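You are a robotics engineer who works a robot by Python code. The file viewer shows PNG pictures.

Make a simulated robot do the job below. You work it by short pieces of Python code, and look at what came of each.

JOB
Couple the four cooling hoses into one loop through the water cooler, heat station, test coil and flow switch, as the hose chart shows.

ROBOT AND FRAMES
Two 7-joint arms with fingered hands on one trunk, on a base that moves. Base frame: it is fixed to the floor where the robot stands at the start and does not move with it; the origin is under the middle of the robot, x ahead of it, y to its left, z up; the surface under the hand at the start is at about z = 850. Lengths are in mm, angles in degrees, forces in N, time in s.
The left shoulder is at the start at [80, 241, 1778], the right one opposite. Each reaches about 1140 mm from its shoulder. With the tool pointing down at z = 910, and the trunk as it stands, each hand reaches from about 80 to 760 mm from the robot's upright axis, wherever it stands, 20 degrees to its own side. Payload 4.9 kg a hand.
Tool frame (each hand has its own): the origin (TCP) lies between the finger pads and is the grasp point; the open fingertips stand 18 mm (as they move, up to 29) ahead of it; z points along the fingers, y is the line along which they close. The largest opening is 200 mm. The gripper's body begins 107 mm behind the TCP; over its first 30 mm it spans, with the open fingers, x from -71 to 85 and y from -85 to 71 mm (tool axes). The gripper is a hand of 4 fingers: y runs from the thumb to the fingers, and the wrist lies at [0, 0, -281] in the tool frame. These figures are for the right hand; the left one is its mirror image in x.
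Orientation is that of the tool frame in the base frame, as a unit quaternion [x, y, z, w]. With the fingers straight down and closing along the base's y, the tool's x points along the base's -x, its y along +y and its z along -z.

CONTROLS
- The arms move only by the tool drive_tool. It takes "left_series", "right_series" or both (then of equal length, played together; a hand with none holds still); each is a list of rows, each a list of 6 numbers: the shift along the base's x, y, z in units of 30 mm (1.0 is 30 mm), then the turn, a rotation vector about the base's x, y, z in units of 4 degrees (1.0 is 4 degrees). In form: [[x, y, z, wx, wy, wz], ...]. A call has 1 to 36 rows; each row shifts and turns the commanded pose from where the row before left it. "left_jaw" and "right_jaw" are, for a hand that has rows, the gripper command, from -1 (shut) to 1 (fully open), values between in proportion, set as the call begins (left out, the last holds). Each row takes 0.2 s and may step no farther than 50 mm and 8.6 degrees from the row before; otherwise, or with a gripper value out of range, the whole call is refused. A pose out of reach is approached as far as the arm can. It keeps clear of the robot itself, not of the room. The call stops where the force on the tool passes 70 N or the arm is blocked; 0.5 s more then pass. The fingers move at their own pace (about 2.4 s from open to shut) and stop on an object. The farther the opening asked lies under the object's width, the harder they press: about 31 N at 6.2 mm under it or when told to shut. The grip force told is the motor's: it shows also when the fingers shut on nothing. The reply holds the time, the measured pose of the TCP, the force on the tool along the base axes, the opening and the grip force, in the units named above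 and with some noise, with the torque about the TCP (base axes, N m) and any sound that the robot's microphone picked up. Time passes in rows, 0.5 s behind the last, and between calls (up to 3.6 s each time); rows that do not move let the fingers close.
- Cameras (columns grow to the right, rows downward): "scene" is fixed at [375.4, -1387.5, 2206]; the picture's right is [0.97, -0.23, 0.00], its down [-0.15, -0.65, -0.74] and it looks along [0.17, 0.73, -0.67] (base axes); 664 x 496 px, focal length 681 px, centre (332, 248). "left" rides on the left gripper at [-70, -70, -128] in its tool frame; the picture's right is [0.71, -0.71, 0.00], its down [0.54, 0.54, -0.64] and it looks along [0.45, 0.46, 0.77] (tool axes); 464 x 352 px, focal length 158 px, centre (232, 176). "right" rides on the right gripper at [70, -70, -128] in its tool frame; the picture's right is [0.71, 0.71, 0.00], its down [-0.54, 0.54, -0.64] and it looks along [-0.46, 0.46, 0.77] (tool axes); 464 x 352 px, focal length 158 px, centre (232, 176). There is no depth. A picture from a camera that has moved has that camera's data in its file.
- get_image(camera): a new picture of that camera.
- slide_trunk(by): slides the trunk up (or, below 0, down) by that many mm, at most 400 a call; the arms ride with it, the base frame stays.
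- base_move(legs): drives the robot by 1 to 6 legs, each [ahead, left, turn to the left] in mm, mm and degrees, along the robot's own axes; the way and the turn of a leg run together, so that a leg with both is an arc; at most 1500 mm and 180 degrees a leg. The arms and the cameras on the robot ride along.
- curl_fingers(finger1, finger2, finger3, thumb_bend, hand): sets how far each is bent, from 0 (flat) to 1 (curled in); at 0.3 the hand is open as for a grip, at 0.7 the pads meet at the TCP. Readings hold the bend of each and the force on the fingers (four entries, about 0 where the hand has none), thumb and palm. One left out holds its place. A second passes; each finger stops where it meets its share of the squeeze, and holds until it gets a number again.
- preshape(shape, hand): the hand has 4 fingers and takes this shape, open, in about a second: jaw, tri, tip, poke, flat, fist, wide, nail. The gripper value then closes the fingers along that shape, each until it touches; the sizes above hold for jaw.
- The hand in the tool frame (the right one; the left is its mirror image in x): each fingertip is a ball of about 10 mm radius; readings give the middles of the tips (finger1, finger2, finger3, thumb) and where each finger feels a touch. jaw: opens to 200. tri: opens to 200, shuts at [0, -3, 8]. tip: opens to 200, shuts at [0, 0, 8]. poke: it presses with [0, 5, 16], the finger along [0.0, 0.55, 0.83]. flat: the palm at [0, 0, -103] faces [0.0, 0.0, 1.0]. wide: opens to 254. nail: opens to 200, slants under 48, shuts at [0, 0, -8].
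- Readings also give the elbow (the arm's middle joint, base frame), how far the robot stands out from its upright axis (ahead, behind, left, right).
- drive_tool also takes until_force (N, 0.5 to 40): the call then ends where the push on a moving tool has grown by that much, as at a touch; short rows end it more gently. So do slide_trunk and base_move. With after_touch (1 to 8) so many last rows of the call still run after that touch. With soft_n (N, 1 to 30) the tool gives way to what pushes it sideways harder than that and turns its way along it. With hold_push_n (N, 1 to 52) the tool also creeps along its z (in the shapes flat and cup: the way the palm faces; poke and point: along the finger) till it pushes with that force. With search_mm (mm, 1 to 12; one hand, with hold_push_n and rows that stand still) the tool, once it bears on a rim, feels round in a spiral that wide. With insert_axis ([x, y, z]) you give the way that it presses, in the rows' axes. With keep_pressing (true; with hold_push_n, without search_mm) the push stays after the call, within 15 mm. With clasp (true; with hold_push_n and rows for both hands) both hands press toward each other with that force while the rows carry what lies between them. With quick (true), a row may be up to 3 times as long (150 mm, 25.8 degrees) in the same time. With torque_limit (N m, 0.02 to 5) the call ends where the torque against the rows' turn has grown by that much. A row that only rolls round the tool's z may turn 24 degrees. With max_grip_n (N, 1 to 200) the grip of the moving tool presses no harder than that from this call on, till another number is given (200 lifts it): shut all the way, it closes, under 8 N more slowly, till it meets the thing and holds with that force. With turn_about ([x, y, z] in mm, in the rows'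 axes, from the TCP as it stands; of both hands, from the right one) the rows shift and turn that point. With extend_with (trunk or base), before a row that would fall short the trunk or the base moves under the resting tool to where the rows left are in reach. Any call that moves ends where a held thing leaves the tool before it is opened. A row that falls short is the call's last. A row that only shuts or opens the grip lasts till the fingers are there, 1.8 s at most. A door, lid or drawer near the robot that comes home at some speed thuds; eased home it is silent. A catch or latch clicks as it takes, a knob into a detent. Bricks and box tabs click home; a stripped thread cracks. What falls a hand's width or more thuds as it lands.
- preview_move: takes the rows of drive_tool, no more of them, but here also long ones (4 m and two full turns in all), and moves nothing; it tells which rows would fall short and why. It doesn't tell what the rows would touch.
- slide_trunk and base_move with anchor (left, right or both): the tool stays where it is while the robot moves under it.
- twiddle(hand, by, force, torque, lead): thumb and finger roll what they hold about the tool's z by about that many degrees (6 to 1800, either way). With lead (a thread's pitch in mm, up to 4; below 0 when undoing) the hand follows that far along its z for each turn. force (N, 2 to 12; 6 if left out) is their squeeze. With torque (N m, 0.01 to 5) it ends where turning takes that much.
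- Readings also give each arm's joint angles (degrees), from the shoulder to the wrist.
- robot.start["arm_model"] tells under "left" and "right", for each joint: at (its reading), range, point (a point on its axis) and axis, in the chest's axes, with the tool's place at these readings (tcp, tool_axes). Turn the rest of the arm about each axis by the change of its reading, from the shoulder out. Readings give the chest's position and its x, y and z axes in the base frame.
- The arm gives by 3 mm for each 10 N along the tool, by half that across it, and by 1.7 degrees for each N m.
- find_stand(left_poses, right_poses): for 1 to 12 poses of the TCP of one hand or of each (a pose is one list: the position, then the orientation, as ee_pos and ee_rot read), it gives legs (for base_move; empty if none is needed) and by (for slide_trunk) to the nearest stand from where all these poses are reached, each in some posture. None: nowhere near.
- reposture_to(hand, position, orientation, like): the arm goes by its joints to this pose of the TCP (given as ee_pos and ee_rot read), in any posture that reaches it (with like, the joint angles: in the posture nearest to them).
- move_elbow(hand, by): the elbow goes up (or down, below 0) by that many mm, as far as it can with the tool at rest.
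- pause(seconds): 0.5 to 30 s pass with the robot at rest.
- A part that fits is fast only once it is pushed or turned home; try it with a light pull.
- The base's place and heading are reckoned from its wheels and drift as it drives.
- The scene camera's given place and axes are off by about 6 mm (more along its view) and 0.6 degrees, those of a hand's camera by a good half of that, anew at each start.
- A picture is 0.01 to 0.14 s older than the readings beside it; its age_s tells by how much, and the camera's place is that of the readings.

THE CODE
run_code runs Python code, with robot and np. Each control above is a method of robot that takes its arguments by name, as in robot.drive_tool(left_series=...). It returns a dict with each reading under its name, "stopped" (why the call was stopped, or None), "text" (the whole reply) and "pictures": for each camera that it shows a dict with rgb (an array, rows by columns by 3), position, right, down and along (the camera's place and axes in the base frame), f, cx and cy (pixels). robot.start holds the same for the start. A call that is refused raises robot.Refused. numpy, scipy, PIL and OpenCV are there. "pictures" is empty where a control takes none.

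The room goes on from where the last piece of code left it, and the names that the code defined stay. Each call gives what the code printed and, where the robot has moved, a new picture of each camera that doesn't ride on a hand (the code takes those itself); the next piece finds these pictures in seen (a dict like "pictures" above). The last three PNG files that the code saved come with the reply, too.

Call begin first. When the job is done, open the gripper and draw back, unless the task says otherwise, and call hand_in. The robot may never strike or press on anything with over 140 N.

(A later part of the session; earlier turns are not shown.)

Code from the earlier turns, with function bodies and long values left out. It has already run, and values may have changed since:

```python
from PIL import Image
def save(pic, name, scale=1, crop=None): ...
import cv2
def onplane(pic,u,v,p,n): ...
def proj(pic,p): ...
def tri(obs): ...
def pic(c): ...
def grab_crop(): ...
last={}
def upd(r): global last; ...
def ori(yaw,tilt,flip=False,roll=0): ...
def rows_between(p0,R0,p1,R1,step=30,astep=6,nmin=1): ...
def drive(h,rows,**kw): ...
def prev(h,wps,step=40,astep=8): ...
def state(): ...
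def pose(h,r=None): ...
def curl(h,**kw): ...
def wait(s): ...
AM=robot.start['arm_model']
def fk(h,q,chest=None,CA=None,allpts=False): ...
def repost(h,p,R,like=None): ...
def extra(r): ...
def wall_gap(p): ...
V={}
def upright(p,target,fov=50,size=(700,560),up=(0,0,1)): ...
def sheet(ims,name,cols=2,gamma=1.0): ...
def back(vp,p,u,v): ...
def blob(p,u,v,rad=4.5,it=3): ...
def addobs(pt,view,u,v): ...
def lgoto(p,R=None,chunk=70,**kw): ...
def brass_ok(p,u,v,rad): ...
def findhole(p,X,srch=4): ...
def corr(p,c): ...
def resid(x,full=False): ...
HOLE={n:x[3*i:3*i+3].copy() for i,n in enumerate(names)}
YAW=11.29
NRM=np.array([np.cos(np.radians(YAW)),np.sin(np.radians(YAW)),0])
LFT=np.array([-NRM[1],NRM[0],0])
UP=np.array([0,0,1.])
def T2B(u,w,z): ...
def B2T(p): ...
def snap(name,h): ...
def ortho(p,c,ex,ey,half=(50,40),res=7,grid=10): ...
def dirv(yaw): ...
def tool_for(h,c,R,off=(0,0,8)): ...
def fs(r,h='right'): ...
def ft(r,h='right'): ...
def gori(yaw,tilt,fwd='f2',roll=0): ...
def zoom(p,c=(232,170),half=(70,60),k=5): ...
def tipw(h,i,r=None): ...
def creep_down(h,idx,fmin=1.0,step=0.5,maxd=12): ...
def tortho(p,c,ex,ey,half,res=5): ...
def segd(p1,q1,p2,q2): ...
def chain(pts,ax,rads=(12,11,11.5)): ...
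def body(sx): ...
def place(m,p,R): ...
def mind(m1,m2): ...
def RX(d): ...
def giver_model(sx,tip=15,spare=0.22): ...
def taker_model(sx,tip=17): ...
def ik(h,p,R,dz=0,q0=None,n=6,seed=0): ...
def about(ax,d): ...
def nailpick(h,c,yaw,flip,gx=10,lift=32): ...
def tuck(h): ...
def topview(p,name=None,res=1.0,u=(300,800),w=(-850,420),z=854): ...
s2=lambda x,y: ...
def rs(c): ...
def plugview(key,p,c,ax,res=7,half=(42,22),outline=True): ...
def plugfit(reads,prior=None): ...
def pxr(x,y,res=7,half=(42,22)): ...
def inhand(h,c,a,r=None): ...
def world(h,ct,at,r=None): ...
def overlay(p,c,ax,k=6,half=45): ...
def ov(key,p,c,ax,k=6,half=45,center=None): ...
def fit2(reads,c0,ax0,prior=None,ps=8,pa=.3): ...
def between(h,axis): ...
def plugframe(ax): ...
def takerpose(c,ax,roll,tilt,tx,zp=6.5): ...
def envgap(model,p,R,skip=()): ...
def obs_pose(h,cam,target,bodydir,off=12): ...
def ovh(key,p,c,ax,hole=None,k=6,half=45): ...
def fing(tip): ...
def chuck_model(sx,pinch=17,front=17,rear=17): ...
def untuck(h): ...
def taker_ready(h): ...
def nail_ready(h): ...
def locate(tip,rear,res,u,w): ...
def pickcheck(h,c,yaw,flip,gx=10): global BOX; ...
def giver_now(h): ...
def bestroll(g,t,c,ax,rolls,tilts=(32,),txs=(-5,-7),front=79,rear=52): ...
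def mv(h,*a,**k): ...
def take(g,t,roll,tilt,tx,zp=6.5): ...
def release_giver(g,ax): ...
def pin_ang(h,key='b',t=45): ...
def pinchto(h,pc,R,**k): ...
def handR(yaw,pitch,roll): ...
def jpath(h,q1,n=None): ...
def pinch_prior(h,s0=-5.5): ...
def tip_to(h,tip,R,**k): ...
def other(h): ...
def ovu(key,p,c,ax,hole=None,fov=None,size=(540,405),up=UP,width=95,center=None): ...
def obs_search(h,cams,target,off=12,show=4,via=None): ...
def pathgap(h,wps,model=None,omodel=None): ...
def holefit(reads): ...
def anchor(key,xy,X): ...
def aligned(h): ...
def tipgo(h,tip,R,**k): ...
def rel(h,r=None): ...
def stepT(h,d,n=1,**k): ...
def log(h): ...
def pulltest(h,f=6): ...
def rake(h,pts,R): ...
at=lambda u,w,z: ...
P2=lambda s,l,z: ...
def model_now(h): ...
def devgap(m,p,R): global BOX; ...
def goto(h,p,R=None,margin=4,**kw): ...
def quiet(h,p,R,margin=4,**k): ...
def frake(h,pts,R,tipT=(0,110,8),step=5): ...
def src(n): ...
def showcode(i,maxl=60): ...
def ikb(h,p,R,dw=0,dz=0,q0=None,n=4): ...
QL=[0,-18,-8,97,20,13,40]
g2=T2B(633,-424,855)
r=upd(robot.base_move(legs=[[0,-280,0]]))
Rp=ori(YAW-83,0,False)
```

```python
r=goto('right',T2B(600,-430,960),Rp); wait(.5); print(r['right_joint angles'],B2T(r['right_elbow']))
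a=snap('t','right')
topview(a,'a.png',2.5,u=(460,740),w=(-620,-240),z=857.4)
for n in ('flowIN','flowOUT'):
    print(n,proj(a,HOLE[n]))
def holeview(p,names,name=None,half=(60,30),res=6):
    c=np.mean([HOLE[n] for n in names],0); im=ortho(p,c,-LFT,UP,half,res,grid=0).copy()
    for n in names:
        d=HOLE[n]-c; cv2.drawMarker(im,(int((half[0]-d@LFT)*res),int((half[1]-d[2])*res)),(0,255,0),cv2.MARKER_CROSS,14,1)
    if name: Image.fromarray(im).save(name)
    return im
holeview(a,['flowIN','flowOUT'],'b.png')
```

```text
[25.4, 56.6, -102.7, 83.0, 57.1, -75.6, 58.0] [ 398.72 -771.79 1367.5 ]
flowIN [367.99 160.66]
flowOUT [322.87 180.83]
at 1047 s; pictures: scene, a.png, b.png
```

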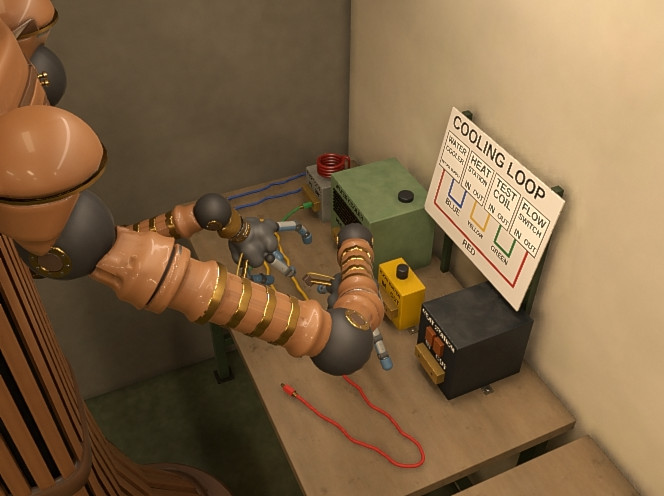

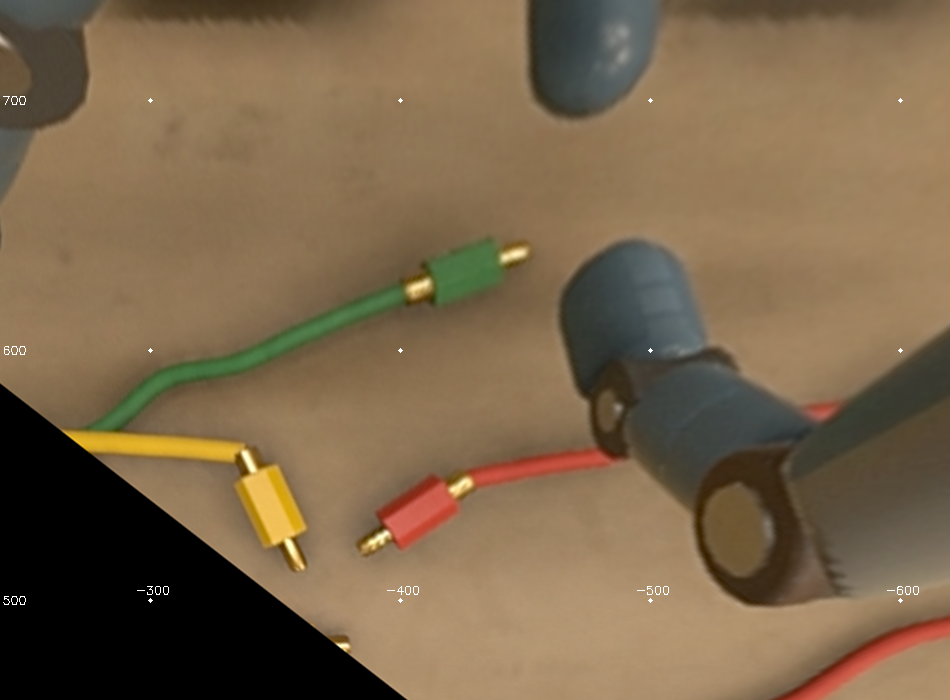

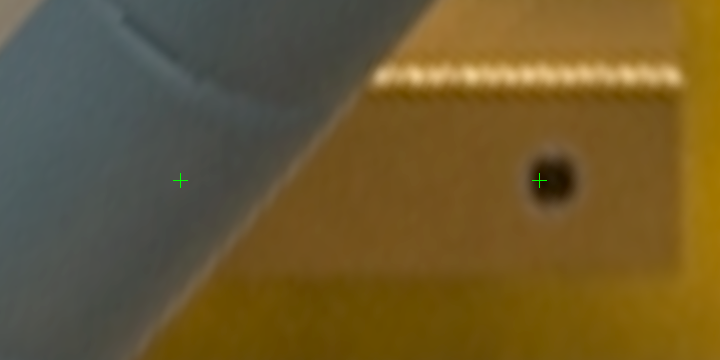

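```python
c,yaw=locate((531,250),(404,294),2.5,(460,740),(-620,-240))
cp=c+8*dirv(yaw); yp=YAW-80
if pickcheck('right',cp,yp,False,0)>5:
    goto('right',cp+[0,0,60],ori(yp,0,False))
    ok=nailpick('right',cp,yp,False,gx=0); print(ok)
    if ok:
        r=drive('right',[[0]*6]*3,max_grip_n=8); ft(r)
        cc,ax=world('right',[9,0,2],[-1,0,0]); sheet([ov('R',snap('a','right'),cc,ax),zoom(V['a'],(232,150),(135,101),2)],'a.png',2)
```

```text
plug [ 630.63 -425.35  857.4 ] yaw -59.6 len 53.8
gap (29.2, 0, 5) (0.0, 42.0, array([ 14.,  40., -79.,  58.,  42., -73.,  35.]), array([ 343., -688., 1286.]))
touch [705.7, -299.9, 851.8] [ 705.74 -300.55  857.4 ] [0.0, 1.0, 0.0, 0.0, 1.2, 0.0]
  bend [0.11, 0.72, 0.11, 0.61] tips [[137.0, -0.1, -4.9], [0.6, 18.5, -6.8], [-137.1, 0.0, -5.4], [0.7, -17.1, -9.0]] F [3.1, 3.1, 3.1, 0.0, 3.0, 0.0] ft [-0.6, 0.3, 6.6] z 852.2
  bend [0.17, 0.72, 0.21, 0.61] tips [[128.8, -0.2, -0.7], [0.6, 18.5, -6.8], [-123.8, -0.1, 3.7], [0.7, -17.1, -9.0]] F [0.0, 2.7, 0.1, 0.0, 2.9, 0.0] ft [-0.1, 0.4, -0.7] z 883.3
17.0 5.1
True
  bend [0.25, 0.73, 0.26, 0.62] tips [[117.5, 0.5, 5.7], [-0.1, 17.0, -8.9], [-115.7, -0.2, 5.7], [-0.5, -16.0, -8.9]] F [0.1, 5.4, 0.1, 0.0, 5.8, 0.0] ft [-0.4, 1.0, -0.6] z 883.3
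at 1058 s; pictures: scene, a.png
```

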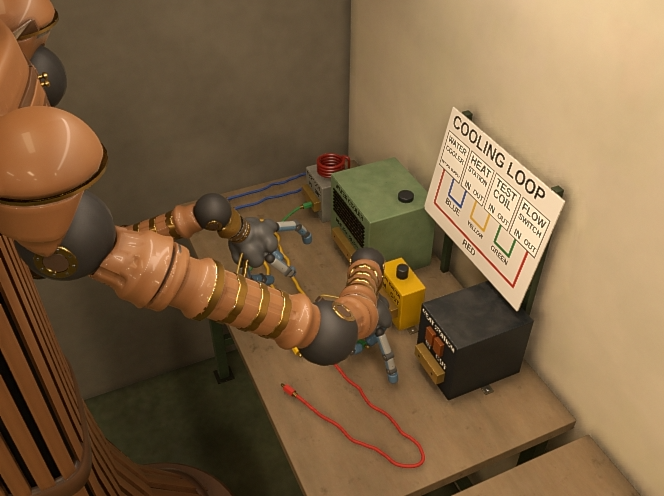

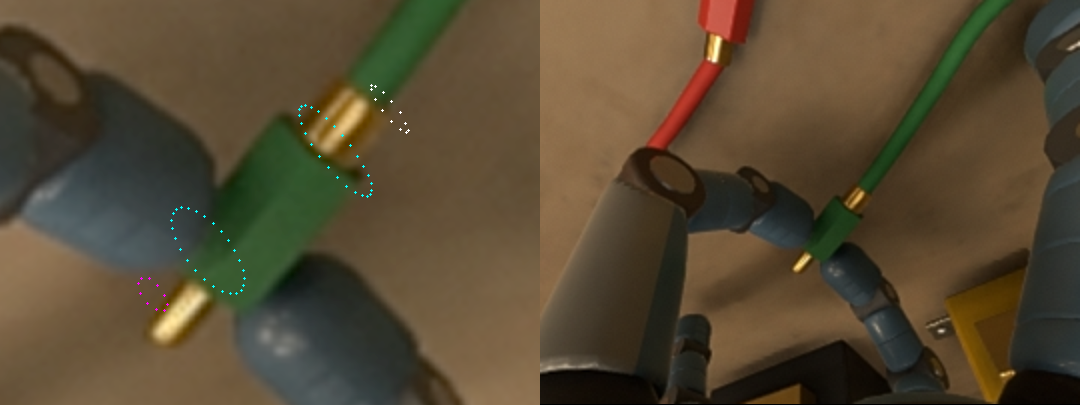

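```python
c,ax=fit2({'R':[(28,158,338),(14,208,280),(-24.5,358,95)]},cc,ax,between('right',1)); CT,AT=inhand('right',c,ax); print(CT,AT)
r=curl('right',finger1=0,finger3=0); ft(r)
PY=-5; ST=T2B(580,-370,945)
Rg=about(dirv(PY),40)*ori(PY,0,False); pg=ST-Rg.apply(CT)
Rt=about(dirv(PY),-55)*gori(PY,35)
print(prev('right',[(pg,Rg)]),envgap(giver_model(1),pg,Rg))
print(B2T(pose('left')[0]),last['left_joint angles'])
print(prev('left',[(ST-Rt.apply([0,0,170])+[0,0,20],Rt),(ST-Rt.apply([0,0,70]),Rt),(ST-Rt.apply([0,0,6]),Rt)]))
```

```text
fit [ 701.17 -294.14  883.86] [ 0.47 -0.86  0.21] res [-0.3 -0.   0.4 -0.1 -0.1  0.1  0.  -0.3  0.3 -0.4  0.7 -0. ]
[ 7.1  -0.69 -0.55] [-0.97  0.13 -0.21]
  bend [0.21, 0.73, 0.22, 0.62] tips [[123.8, 0.2, 2.5], [-0.3, 16.6, -7.9], [-123.0, -0.3, 2.4], [-0.5, -16.0, -8.9]] F [0.0, 5.4, 0.0, 0.0, 5.8, 0.1] ft [-0.3, -0.3, -0.2] z 883.2
every row is in reach
right fingertips at the last pose, as now bent (base frame): [[526.0, -237.0, 943.0], [650.0, -241.0, 961.0], [772.0, -259.0, 943.0], [647.0, -267.0, 941.0]] (21.9, 11, 5)
[ 497.96 -239.93 1060.4 ] [-25.3, -19.0, 5.0, 129.7, -15.5, -79.5, 28.7]
every row is in reach
left fingertips at the last pose, as now bent (base frame): [[641.0, -267.0, 966.0], [711.0, -220.0, 970.0], [644.0, -236.0, 922.0], [598.0, -272.0, 927.0]]
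at 1059 s; pictures: scene
```

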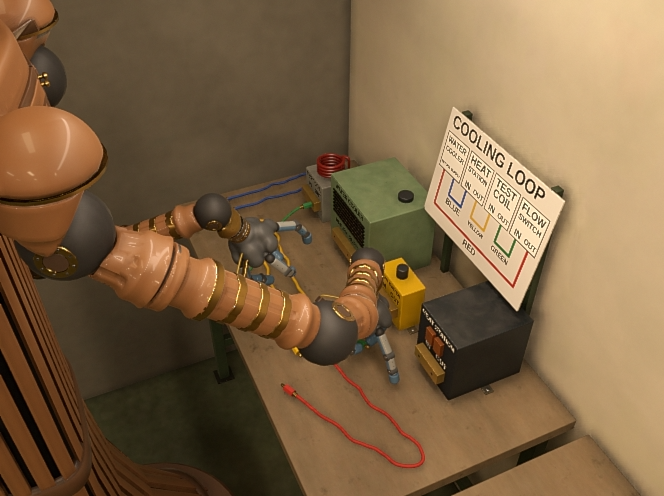

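```python
p,Rl=pose('left'); lgoto(T2B(490,-100,1050),Rl)
p,Rr=pose('right'); goto('right',p+UP*45-NRM*25+LFT*25,Rr,step=10)
r=goto('right',pg,Rg,step=12,astep=4,fine=True); ft(r); print(r['right_joint angles'],B2T(r['right_elbow']))
w1=(ST-Rt.apply([0,0,150])+[0,0,20],Rt); w2=(ST-Rt.apply([0,0,66]),Rt)
print(pathgap('left',[w1,w2],chuck_model(-1,27,79,52),giver_now('right')))
```

```text
bend [0.16, 0.74, 0.16, 0.62] tips [[130.3, 0.2, -2.4], [-0.2, 15.7, -8.8], [-131.7, -0.5, -3.0], [0.0, -15.3, -9.3]] F [0.0, 3.5, 0.1, 0.0, 3.9, 0.1] ft [0.0, -0.4, -0.1] z 945.5
[35.2, 64.1, -125.8, 88.5, 68.1, -17.8, -10.7] [ 384.45 -850.42 1400.7 ]
((82.6, 2, 11), 16.5)
at 1070 s; pictures: scene
```

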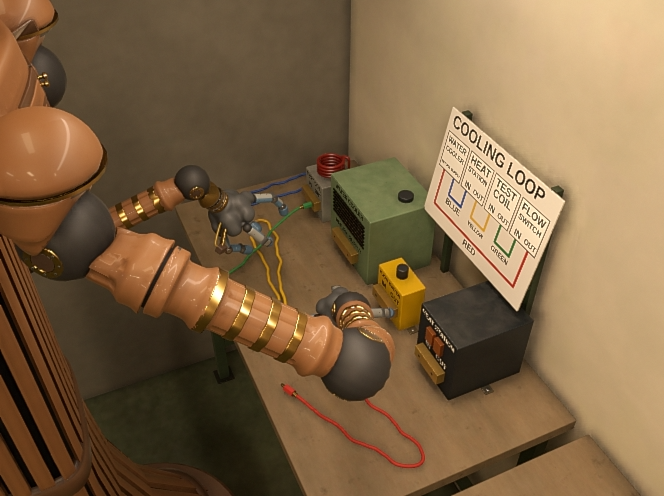

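```python
r=lgoto(*w1); r=lgoto(*w2,fine=True); print(r['left_joint angles'],B2T(r['left_elbow'])); ft(wait(.5))
c,ax=world('right',CT,AT)
sheet([ov('R',snap('a','right'),c,ax),ov('L',snap('b','left'),c,ax,k=9,half=30),zoom(V['a'],(232,150),(135,101),2),zoom(V['b'],(232,150),(135,101),2)],'a.png',2)
```

```text
[-19.4, -7.3, 26.8, 93.7, 64.9, -73.3, -16.2] [  44.06 -142.48 1170.3 ]
  bend [0.16, 0.74, 0.16, 0.62] tips [[130.3, 0.2, -2.4], [-0.2, 15.7, -8.8], [-131.7, -0.5, -3.0], [0.0, -15.3, -9.3]] F [0.1, 3.6, 0.0, 0.0, 3.8, 0.1] ft [0.7, -0.9, -0.5] z 945.4
at 1079 s; pictures: scene, a.png
```

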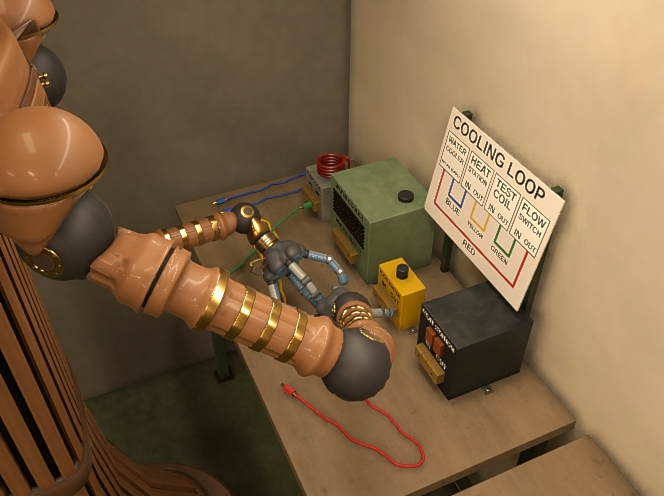

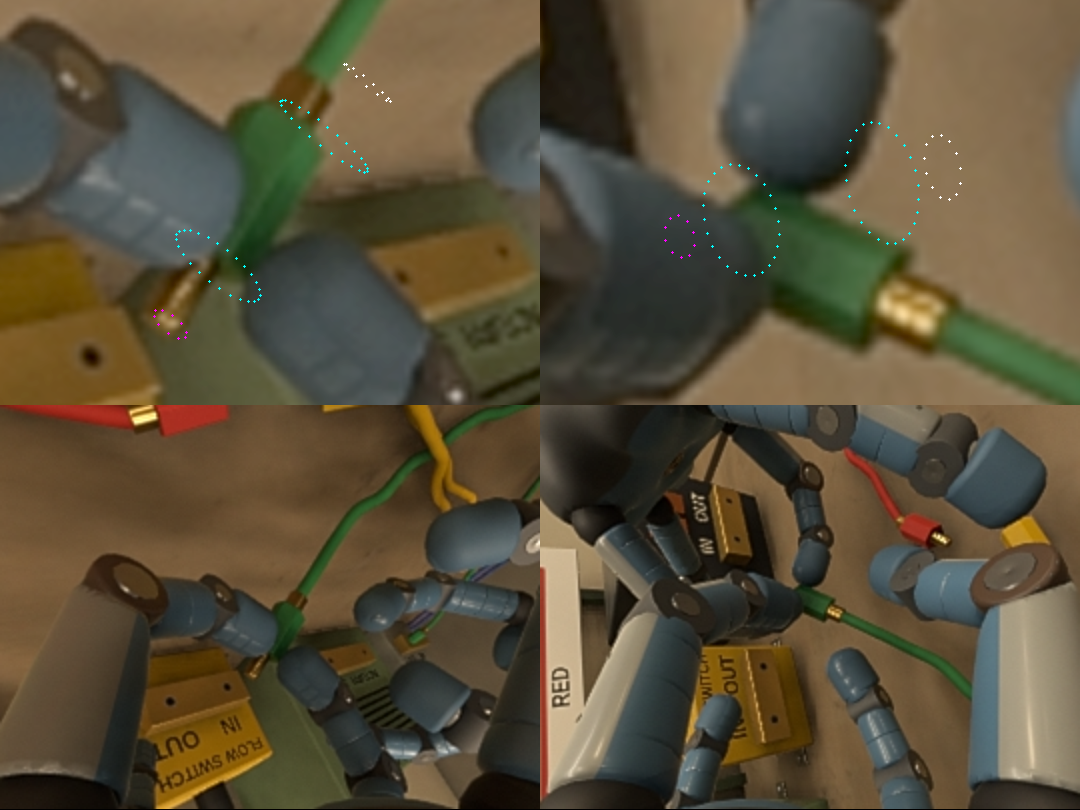

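```python
c,ax=fit2({'R':[(28,166,324),(-24.5,314,72)],'L':[(-24.5,405,325),(-14,342,296)]},c,ax,between('right',1),pa=.6); CT,AT=inhand('right',c,ax); print(CT,AT,B2T(c),B2T(ax))
res=bestroll('right','left',c,ax,(-20,-35,-50,-65,-80,-95),(20,32,45))
sheet([ov('R2',V['a'],c,ax),ov('L2',V['b'],c,ax,k=9,half=30)],'a.png',2)
```

```text
fit [ 648.27 -243.05  938.24] [ 0.61 -0.56  0.56] res [-0.2  1.3 -1.2  4.   1.3 -2.9  1.1 -3.4  0.9  0.9 -0.9  1.   0.8  0. ]
[0.15 0.67 9.89] [-0.65 -0.03 -0.76] [ 588.15 -365.26  938.24] [ 0.49 -0.67  0.56]
(4.3, 20, -35, -7, (4.3, 5, 5), (8.0, 5, 5), 33.8)
(4.2, 32, -35, -7, (4.2, 5, 5), (7.8, 5, 5), 25.4)
(4.1, 45, -35, -7, (4.1, 5, 5), (6.4, 1, 8), 12.2)
(3.1, 20, -50, -7, (3.1, 2, 5), (6.0, 2, 5), 34.2)
(2.8, 32, -50, -7, (2.8, 2, 5), (5.7, 2, 5), 24.8)
(2.7, 20, -35, -5, (2.7, 5, 5), (6.6, 5, 5), 34.9)
at 1079 s; pictures: a.png
```

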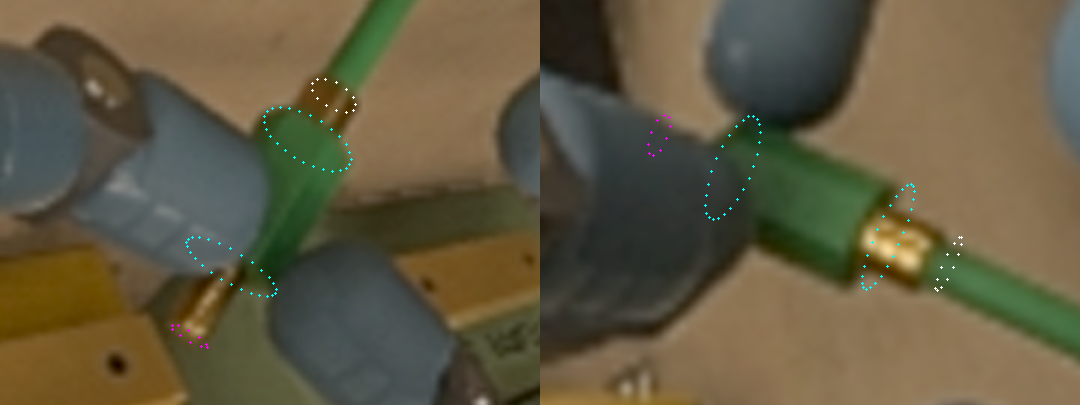

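```python
pp,RR=takerpose(c,ax,-38,32,-7)
w1=(pp-RR.apply([0,0,60]),RR); w2=(pp-RR.apply([0,0,30]),RR)
print(prev('left',[w1,w2,(pp,RR)]),pathgap('left',[w1,w2],chuck_model(-1,27,79,52),giver_now('right')))
r=lgoto(*w1,step=10,astep=4,until_force=3); r=goto('left',*w2,step=6,until_force=3); ft(wait(.5)); ft(last,'left')
c,ax=world('right',CT,AT)
sheet([ov('R',snap('a','right'),c,ax),ov('L',snap('b','left'),c,ax,k=9,half=30),zoom(V['a'],(232,150),(135,101),2),zoom(V['b'],(232,150),(135,101),2)],'a.png',2)
```

```text
every row is in reach
left fingertips at the last pose, as now bent (base frame): [[622.0, -250.0, 948.0], [689.0, -246.0, 1000.0], [665.0, -231.0, 921.0], [614.0, -237.0, 892.0]] ((33.1, 9, 11), 11.9)
  bend [0.16, 0.73, 0.16, 0.62] tips [[130.3, 0.2, -2.4], [-0.2, 15.7, -8.8], [-131.7, -0.5, -3.0], [0.6, -14.9, -9.8]] F [0.0, 4.7, 0.1, 0.0, 5.6, 0.0] ft [1.0, -2.0, 0.2] z 944.9
  bend [0.63, 0.42, 0.63, 0.53] tips [[-26.3, 0.4, 7.8], [0.8, 81.2, 7.7], [27.2, -0.2, 8.4], [0.5, -52.6, 8.1]] F [0.0, 0.0, 0.0, 0.1, 0.0, 0.0] ft [-1.0, 2.2, 0.3] z 942.9
at 1087 s; pictures: scene, a.png
```

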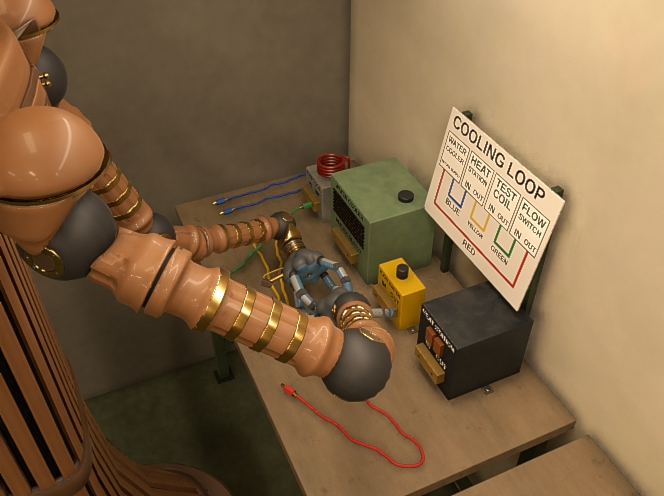

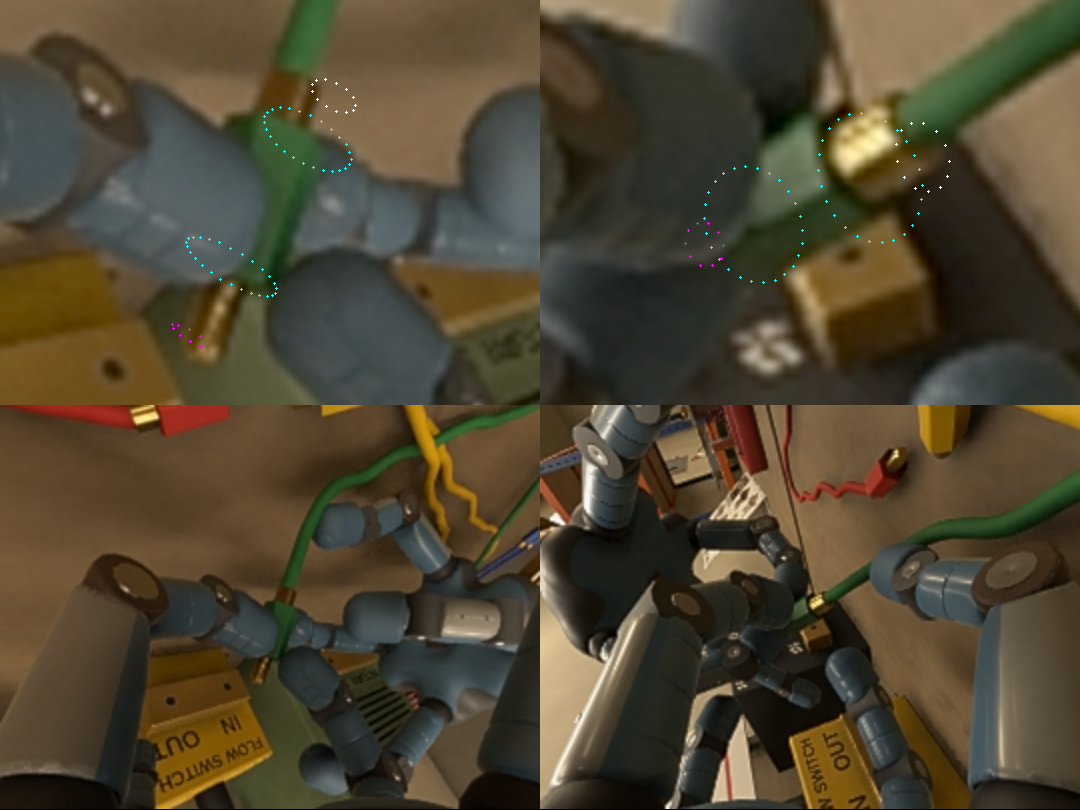

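```python
print(last['text'])
print(mind(giver_now('right'),place(model_now('left'),*pose('left'))))
print(B2T(pose('left')[0]),B2T(w2[0]),B2T(last['left_elbow']))
for h in ('left','right'):
    print(h,[np.round(B2T(x)) for x in fk(h,last[h+'_joint angles'],allpts=True)[2:]] if False else '')
save(V['a'],'a.png',2); save(V['b'],'b.png',2)
```

```text
t: 1086.5
left_ee_pos: [633.7, -203.7, 942.9]
left_ee_rot: [0.731, 0.312, -0.088, 0.601]
left_ft_force: [-1.0, 2.2, 0.3]
left_mean force: [-0.64, 1.39, -0.42]
left_ft_torque: [0.09, 0.07, -0.04]
left_gripper_width: 44.5
left_finger_force: 0.1
left_shape: fingers
left_bend: [0.63, 0.42, 0.63, 0.53]
left_finger forces: [0.0, 0.0, 0.0, 0.1, 0.0, 0.0]
left_fingertips: [[-26.3, 0.4, 7.8], [0.8, 81.2, 7.7], [27.2, -0.2, 8.4], [0.5, -52.6, 8.1]]
left_joint angles: [-8.6, 14.5, 31.4, 57.9, 62.5, -98.5, -81.8]
left_elbow: [231.1, -126.5, 1197.5]
right_ee_pos: [647.1, -249.4, 944.9]
right_ee_rot: [0.038, 0.939, 0.341, 0.012]
right_ft_force: [1.0, -2.0, 0.2]
right_mean force: [0.61, -1.09, 0.43]
right_ft_torque: [-0.05, 0.0, 0.01]
right_gripper_width: 117.1
right_finger_force: 5.2
right_shape: fingers
right_bend: [0.16, 0.73, 0.16, 0.62]
right_finger forces: [0.0, 4.7, 0.1, 0.0, 5.6, 0.0]
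right_fingertips: [[130.3, 0.2, -2.4], [-0.2, 15.7, -8.8], [-131.7, -0.5, -3.0], [0.6, -14.9, -9.8]]
right_touch: [-, [-4.5, 9.2, 0.6], -, [-1.8, -8.1, -0.9]]
right_joint angles: [35.3, 64.0, -125.8, 88.7, 67.6, -18.0, -10.5]
right_elbow: [544.5, -758.5, 1401.9]
trunk travel left (down, up): [-637.0, 203.0]
robot x, y, heading: [48.8, -404.4, 10.5]
stands out: [756.0, 300.0, 415.0, 528.0]
chest position: [58.2, -402.5, 1620.5]
chest axes: [[0.9829, 0.1842, -0.0041], [-0.1842, 0.9829, 0.0001], [0.0041, 0.0006, 1.0]]
stops so far: 2, the hardest at 89 N
(np.float64(11.7), 1, 8)
[ 581.56 -323.82  942.9 ] [ 582.65 -325.37  943.75] [ 201.86 -169.3  1197.5 ]
left 
right
at 1087 s; pictures: a.png, b.png
```

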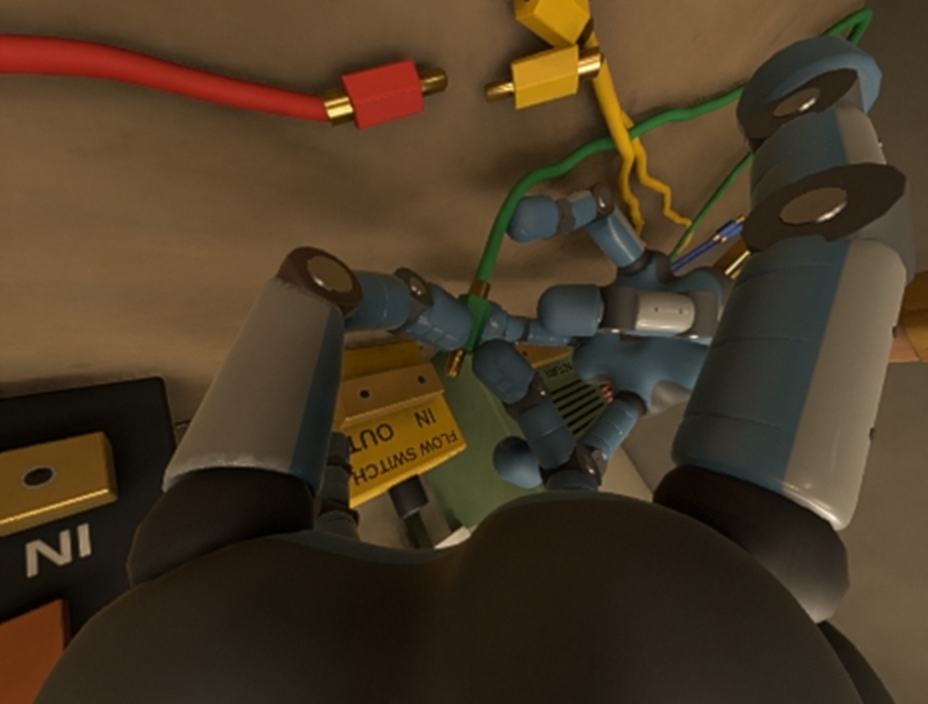

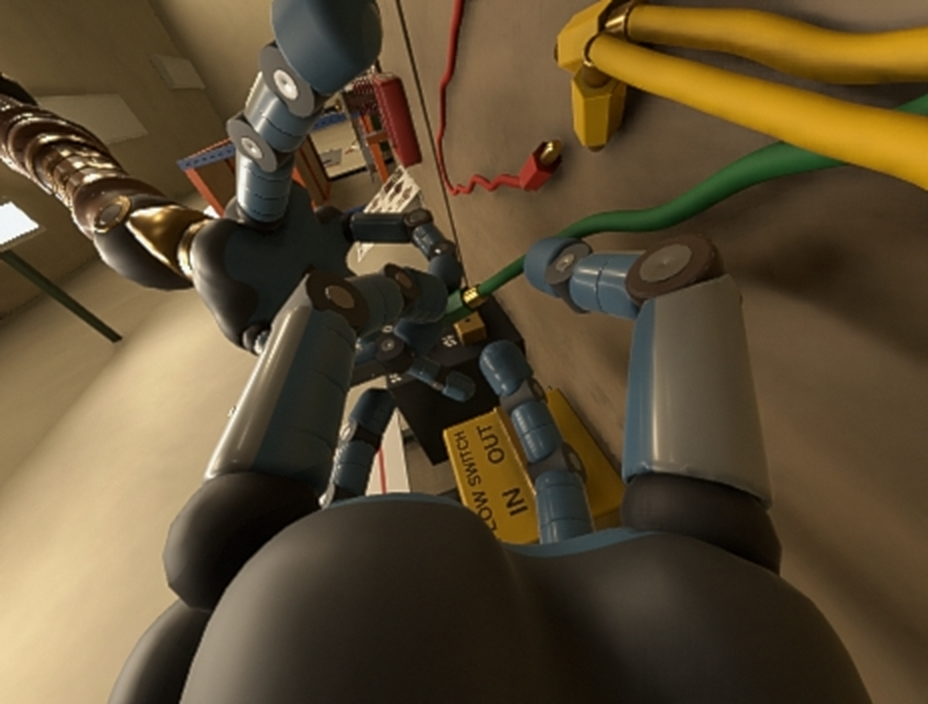

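```python
r=goto('left',*w1,step=6,until_force=4); r=goto('left',w1[0]-RR.apply([0,0,50])+UP*30,RR,step=10,until_force=4); ft(last)
r=lgoto(T2B(520,-130,1040),gori(-40,20)); print(r['left_joint angles'])
Rp=ori(YAW-80,0,False)
r=goto('right',T2B(615,-410,925),Rp,step=10,astep=4); ft(r)
r=goto('right',T2B(622,-420,895),Rp,step=8); ft(wait(.5))
c,ax=world('right',CT,AT)
sheet([ov('R',snap('a','right'),c,ax),zoom(V['a'],(232,150),(180,135),2)],'a.png',2)
```

```text
bend [0.16, 0.73, 0.16, 0.62] tips [[130.3, 0.2, -2.4], [-0.2, 15.7, -8.8], [-131.7, -0.5, -3.0], [-0.3, -15.1, -8.1]] F [0.0, 4.0, 0.0, 0.1, 4.2, 0.1] ft [0.0, 0.3, -0.2] z 944.8
[-11.3, -2.6, 26.4, 117.1, 19.8, -105.1, -58.6]
  bend [0.16, 0.74, 0.16, 0.62] tips [[130.3, 0.2, -2.4], [0.5, 15.0, -9.8], [-131.7, -0.5, -3.0], [-0.3, -15.1, -8.1]] F [0.1, 4.0, 0.0, 0.0, 4.3, 0.1] ft [-0.4, 0.5, 0.0] z 924.3
  bend [0.16, 0.74, 0.16, 0.62] tips [[130.3, 0.2, -2.4], [0.5, 15.0, -9.8], [-131.7, -0.5, -3.0], [-0.3, -15.1, -8.1]] F [0.0, 3.5, 0.1, 0.1, 3.7, 0.0] ft [0.2, 0.4, 0.4] z 895.1
at 1101 s; pictures: scene, a.png
```

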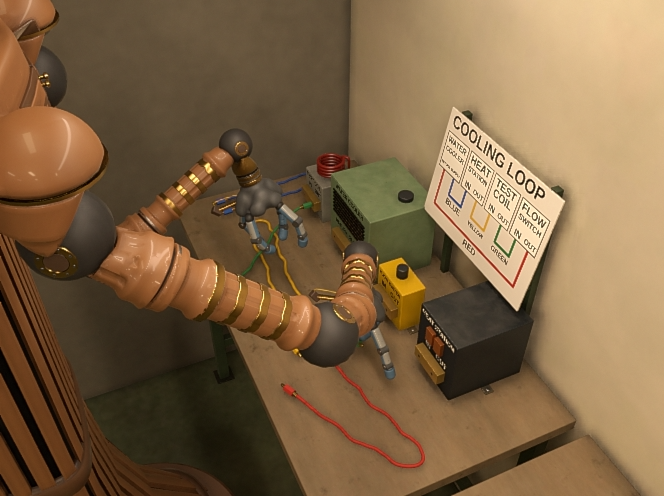

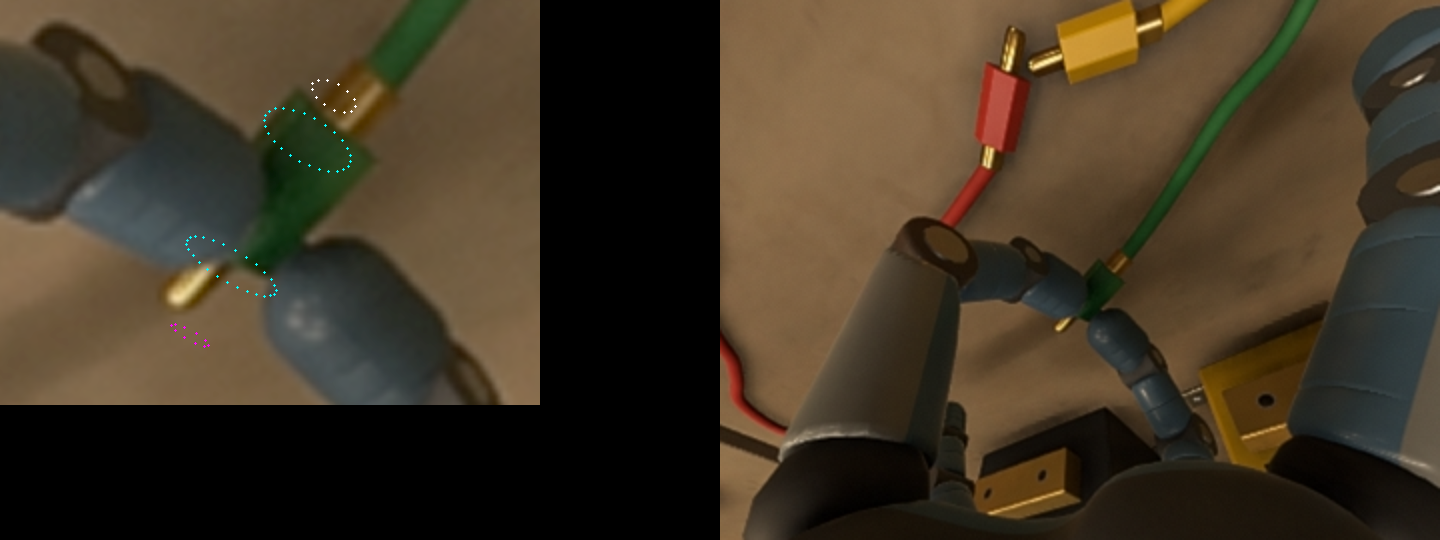

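```python
r=goto('right',T2B(626,-424,861),Rp,step=2,until_force=2.5); ft(r)
r=drive('right',[[0]*6]*4,right_jaw=-0.70); ft(r); print(r['right_shape'])
p,_=pose('right'); goto('right',p+UP*35,step=8); goto('right',T2B(600,-430,950)); wait(.5)
a=snap('t','right'); topview(a,'a.png',2.5,u=(460,740),w=(-620,-240),z=857.4)
nail_ready('left')
```

```text
STOPPED stopped in row 12 (right hand): the held thing left the tool; the commanded pose is now the measured one
  goto err [-3.09  0.64 14.1 ] 0.3 ["right joints allow a turn about the tool's z of: [140.0, -220.0]", 'stops so far: 2, the hardest at 89 N', 'stopped in row 12 (right hand): the held thing left the tool; the commanded pose is now the measured one']
  bend [0.13, 0.76, 0.13, 0.63] tips [[135.8, 0.2, -5.8], [-0.3, 10.4, -12.9], [-136.2, 0.2, -7.2], [0.1, -11.7, -11.3]] F [0.0, 0.0, 0.0, 0.1, 0.0, 0.0] ft [-0.3, 1.3, 0.0] z 875.1
  bend [0.0, 0.7, 0.0, 0.59] tips [[146.6, -0.5, -13.8], [-0.3, 25.1, -7.9], [-146.1, 0.9, -12.5], [-0.5, -25.0, -7.5]] F [0.0, 0.0, 0.0, 0.0, 0.1, 0.1] ft [-0.6, 0.7, 1.5] z 875.1
nail
  bend [0.0, 0.7, 0.0, 0.59] f2 [-0.1, 24.2, -7.4] th [-0.4, -24.9, -8.0] F [0.0, 0.0, 0.0, 0.1, 0.0, 0.0] w 29.9 ft [-0.8, 0.5, -0.1] z 1040.2
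at 1116 s; pictures: scene, a.png
```

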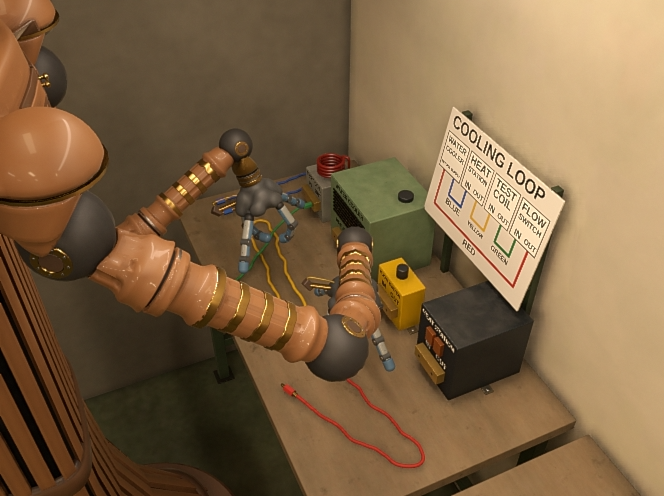

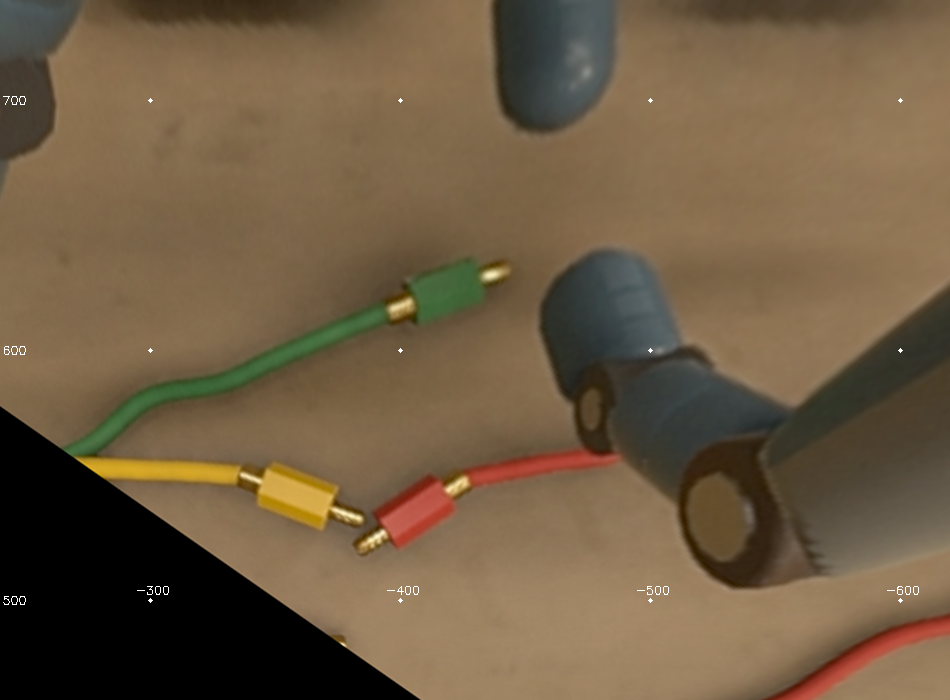

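```python
c,yaw=locate((511,269),(387,313),2.5,(460,740),(-620,-240))
goto('right',T2B(560,-560,1020)); goto('right',T2B(520,-760,1060))
Rp=ori(YAW-80,0,False)
R1=handR(YAW+10,-25,0); R2=handR(YAW-50,-10,0); R3=handR(YAW,-9,-45)
wps=[(T2B(600,-410,950),Rp),(T2B(622,-415,855),Rp),(T2B(622,-415,920),Rp),(T2B(620,-400,950),R1),(T2B(640,-400,960),R2),(HOLE['flowIN']-NRM*50,R3)]
q=last['left_joint angles']; print(q)
for p_,R_ in wps:
    o=ik('left',p_,R_,q0=q)[0]; q=o[2]; print(o[:4],envgap(giver_model(-1),p_,R_))
print(prev('left',wps[:4]))
print(ik('left',*wps[1],n=8)[0][:4])
```

```text
plug [ 623.01 -417.95  857.4 ] yaw -59.2 len 52.6
[-11.3, -2.3, 26.5, 117.0, 19.8, -105.4, -58.6]
(0.1, 18.0, array([-54.,  23.,  44.,  80., -16., -97.,  21.]), array([ 195., -319., 1220.])) (72.5, 0, 1)
(0.0, 37.0, array([-56.,  33.,  63.,  60., -29., -78.,  14.]), array([ 227., -366., 1254.])) (-9.5, 8, 11)
(0.0, 32.0, array([-64.,  40.,  79.,  71., -39., -83.,   5.]), array([ 215., -421., 1283.])) (45.9, 0, 5)
(0.0, 62.0, array([-19.,  -4., -20.,  85., -65., -50.,  80.]), array([  60., -187., 1171.])) (46.4, 3, 11)
(0.0, 64.0, array([-30.,  -2.,  27.,  74., -86.,  46.,  75.]), array([  81., -165., 1171.])) (3.5, 8, 1)
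(0.0, 63.0, array([  3.,  -3., -22.,  67.,  51.,  25.,  -1.]), array([  71., -185., 1171.])) (-10.8, 6, 11)
every row is in reach
left fingertips at the last pose, as now bent (base frame): [[728.0, -411.0, 956.0], [689.0, -270.0, 975.0], [622.0, -139.0, 956.0], [670.0, -277.0, 931.0]]
(0.0, 41.0, array([ 14.,  40., -79.,  60.,  41., -74.,  59.]), array([ 347., -140., 1281.]))
at 1121 s; pictures: scene
```

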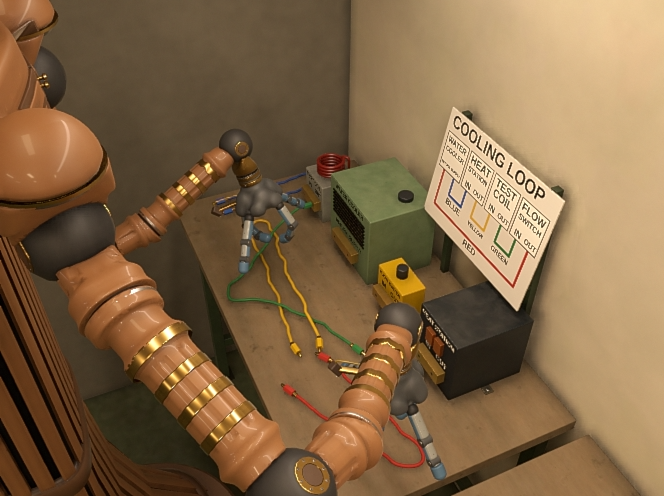

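```python
r=lgoto(T2B(590,-405,940),Rp); wait(.5); print(r['left_joint angles'],B2T(r['left_elbow']))
b=snap('t','left'); im=topview(b,None,4,u=(560,690),w=(-500,-330),z=857.4)
for s_,col in ((28,(255,0,255)),(-24.5,(255,255,255))):
    q_=B2T(c+s_*dirv(yaw)); cv2.drawMarker(im,(int((-330-q_[1])*4),int((690-q_[0])*4)),col,cv2.MARKER_CROSS,10,1)
Image.fromarray(im).save('a.png')
```

```text
[-30.4, 16.9, 9.4, 81.9, -2.5, -98.4, 31.5] [ 203.09 -246.43 1202.  ]
at 1127 s; pictures: scene, a.png
```

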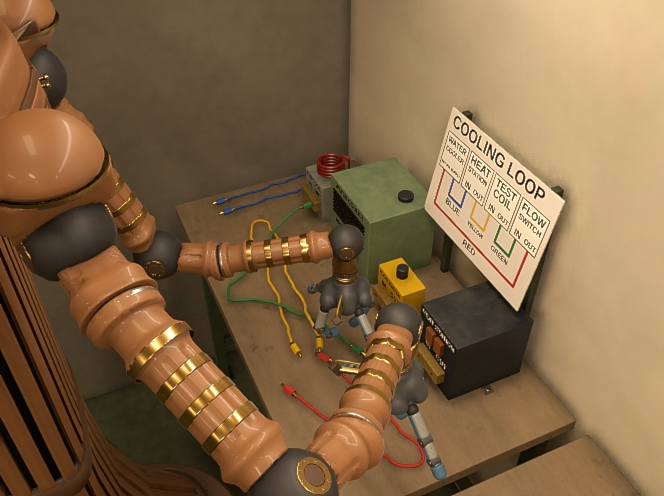

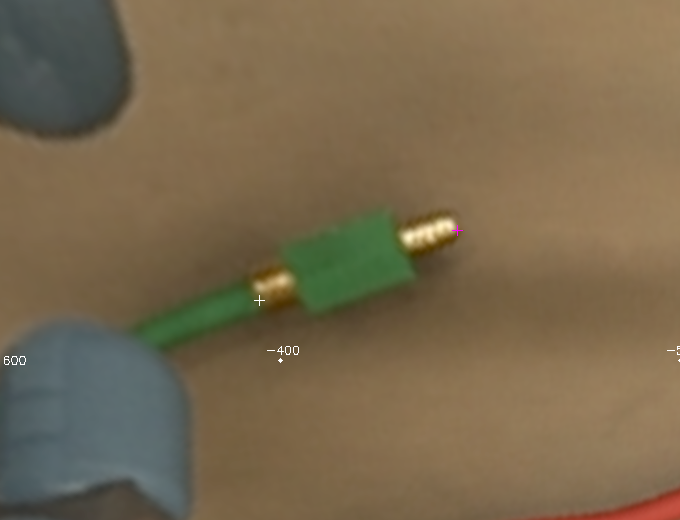

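```python
c,yaw=locate((459,226),(251,296),4,(560,690),(-500,-330))
cp=c-6*dirv(yaw); yp=YAW-77
if pickcheck('left',cp,yp,False,0)>5:
    goto('left',cp+[0,0,55],ori(yp,0,False))
    ok=nailpick('left',cp,yp,False,gx=0); print(ok)
    if ok:
        r=drive('left',[[0]*6]*3,max_grip_n=8); ft(r,'left'); print(r['left_touch'],r['left_joint angles'])
        cc,ax=world('left',[-6,0,0],[-1,0,0]); sheet([ov('L',snap('b','left'),cc,ax),zoom(V['b'],(232,150),(135,101),2)],'a.png',2)
```

```text
plug [ 624.19 -417.09  857.4 ] yaw -60.1 len 54.9
gap (25.8, 0, 5) (0.0, 32.0, array([-36.,  24.,  22.,  61.,  -9., -83.,  30.]), array([ 237., -286., 1225.]))
touch [689.6, -281.6, 852.6] [ 690.78 -281.62  857.4 ] [0.0, 0.2, 0.0, 0.0, 0.1, 0.1]
  bend [0.12, 0.72, 0.11, 0.62] tips [[-136.5, 0.2, -4.6], [-0.5, 17.1, -8.8], [137.0, 0.0, -6.1], [0.2, -16.5, -7.3]] F [3.1, 3.6, 3.4, 0.0, 3.6, 0.1] ft [-0.1, 0.1, 6.0] z 851.7
  bend [0.23, 0.72, 0.2, 0.62] tips [[-121.4, 0.4, 4.1], [-0.5, 17.1, -8.8], [123.9, 0.3, 1.4], [0.2, -16.5, -7.3]] F [0.1, 3.5, 0.1, 0.1, 3.5, 0.0] ft [-0.1, -0.1, -0.2] z 880.9
16.0 4.8
True
  bend [0.26, 0.72, 0.26, 0.62] tips [[-115.8, 0.7, 6.0], [0.0, 18.2, -8.4], [115.0, 0.2, 5.3], [0.2, -15.9, -8.8]] F [0.0, 6.0, 0.0, 0.0, 6.2, 0.0] ft [-0.2, 0.4, -1.0] z 880.8
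[None, [-1.0, 9.9, -7.4], None, [0.9, -8.7, -6.7]] [-29.0, 21.3, 9.5, 67.6, -3.3, -88.2, 33.9]
at 1139 s; pictures: scene, a.png
```

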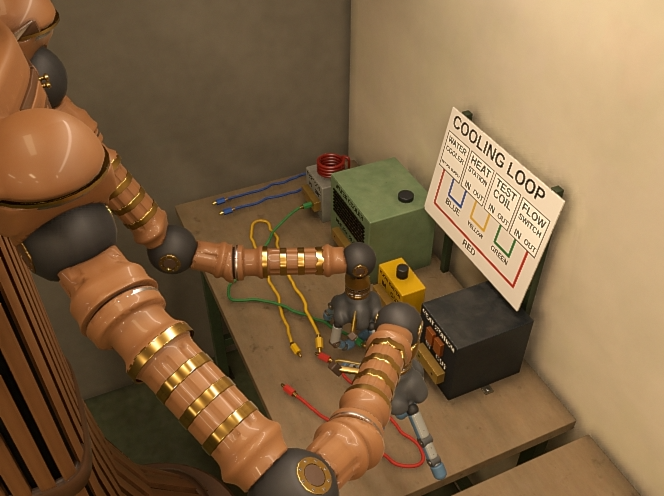

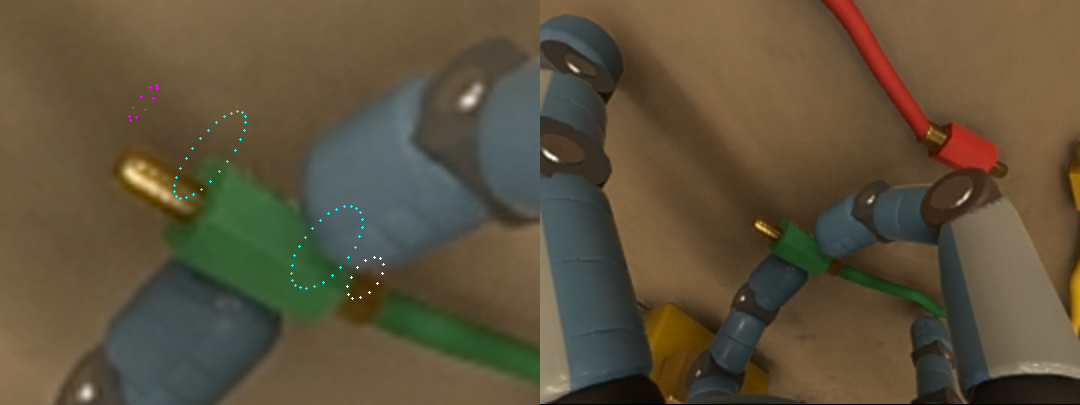

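```python
c,ax=fit2({'L':[(28,121,165),(14,195,205),(-24.5,378,305)]},cc,ax,between('left',1)); CT,AT=inhand('left',c,ax); print(CT,AT)
p,Rl=pose('left'); goto('left',T2B(605,-400,925),Rl,step=10)
R1=handR(YAW+10,-25,0); p1=T2B(600,-400,955)
print(pathgap('left',[(p1,R1)],model_now('left'),place(model_now('right'),*pose('right'))))
r=lgoto(p1,R1,step=10,astep=4); ft(r,'left'); print(r['left_touch'],r['left_joint angles']); wait(.5)
cc,ax=world('left',CT,AT); sheet([ov('L',snap('b','left'),cc,ax),zoom(V['b'],(232,150),(135,101),2)],'a.png',2)
```

```text
fit [ 693.64 -284.97  889.46] [ 0.53 -0.84  0.04] res [ 0.1  0.3 -0.  -0.3  0.1  0.   0.2  0.2  1.1 -0.5  0.1  0.2]
[-4.81  1.95 -8.65] [-0.99  0.14 -0.04]
((49.5, 9, 11), 106.3)
  bend [0.26, 0.73, 0.26, 0.62] tips [[-115.8, 0.7, 6.0], [-1.7, 15.4, -8.8], [116.0, 0.1, 6.9], [0.2, -15.9, -8.8]] F [0.0, 4.8, 0.1, 0.0, 5.9, 0.0] ft [-0.1, 0.1, -1.0] z 954.9
[None, [-1.8, 7.4, -2.8], None, [2.8, -9.4, -1.6]] [-39.6, -5.6, -2.8, 88.1, -65.0, -53.6, 80.7]
at 1147 s; pictures: scene, a.png
```

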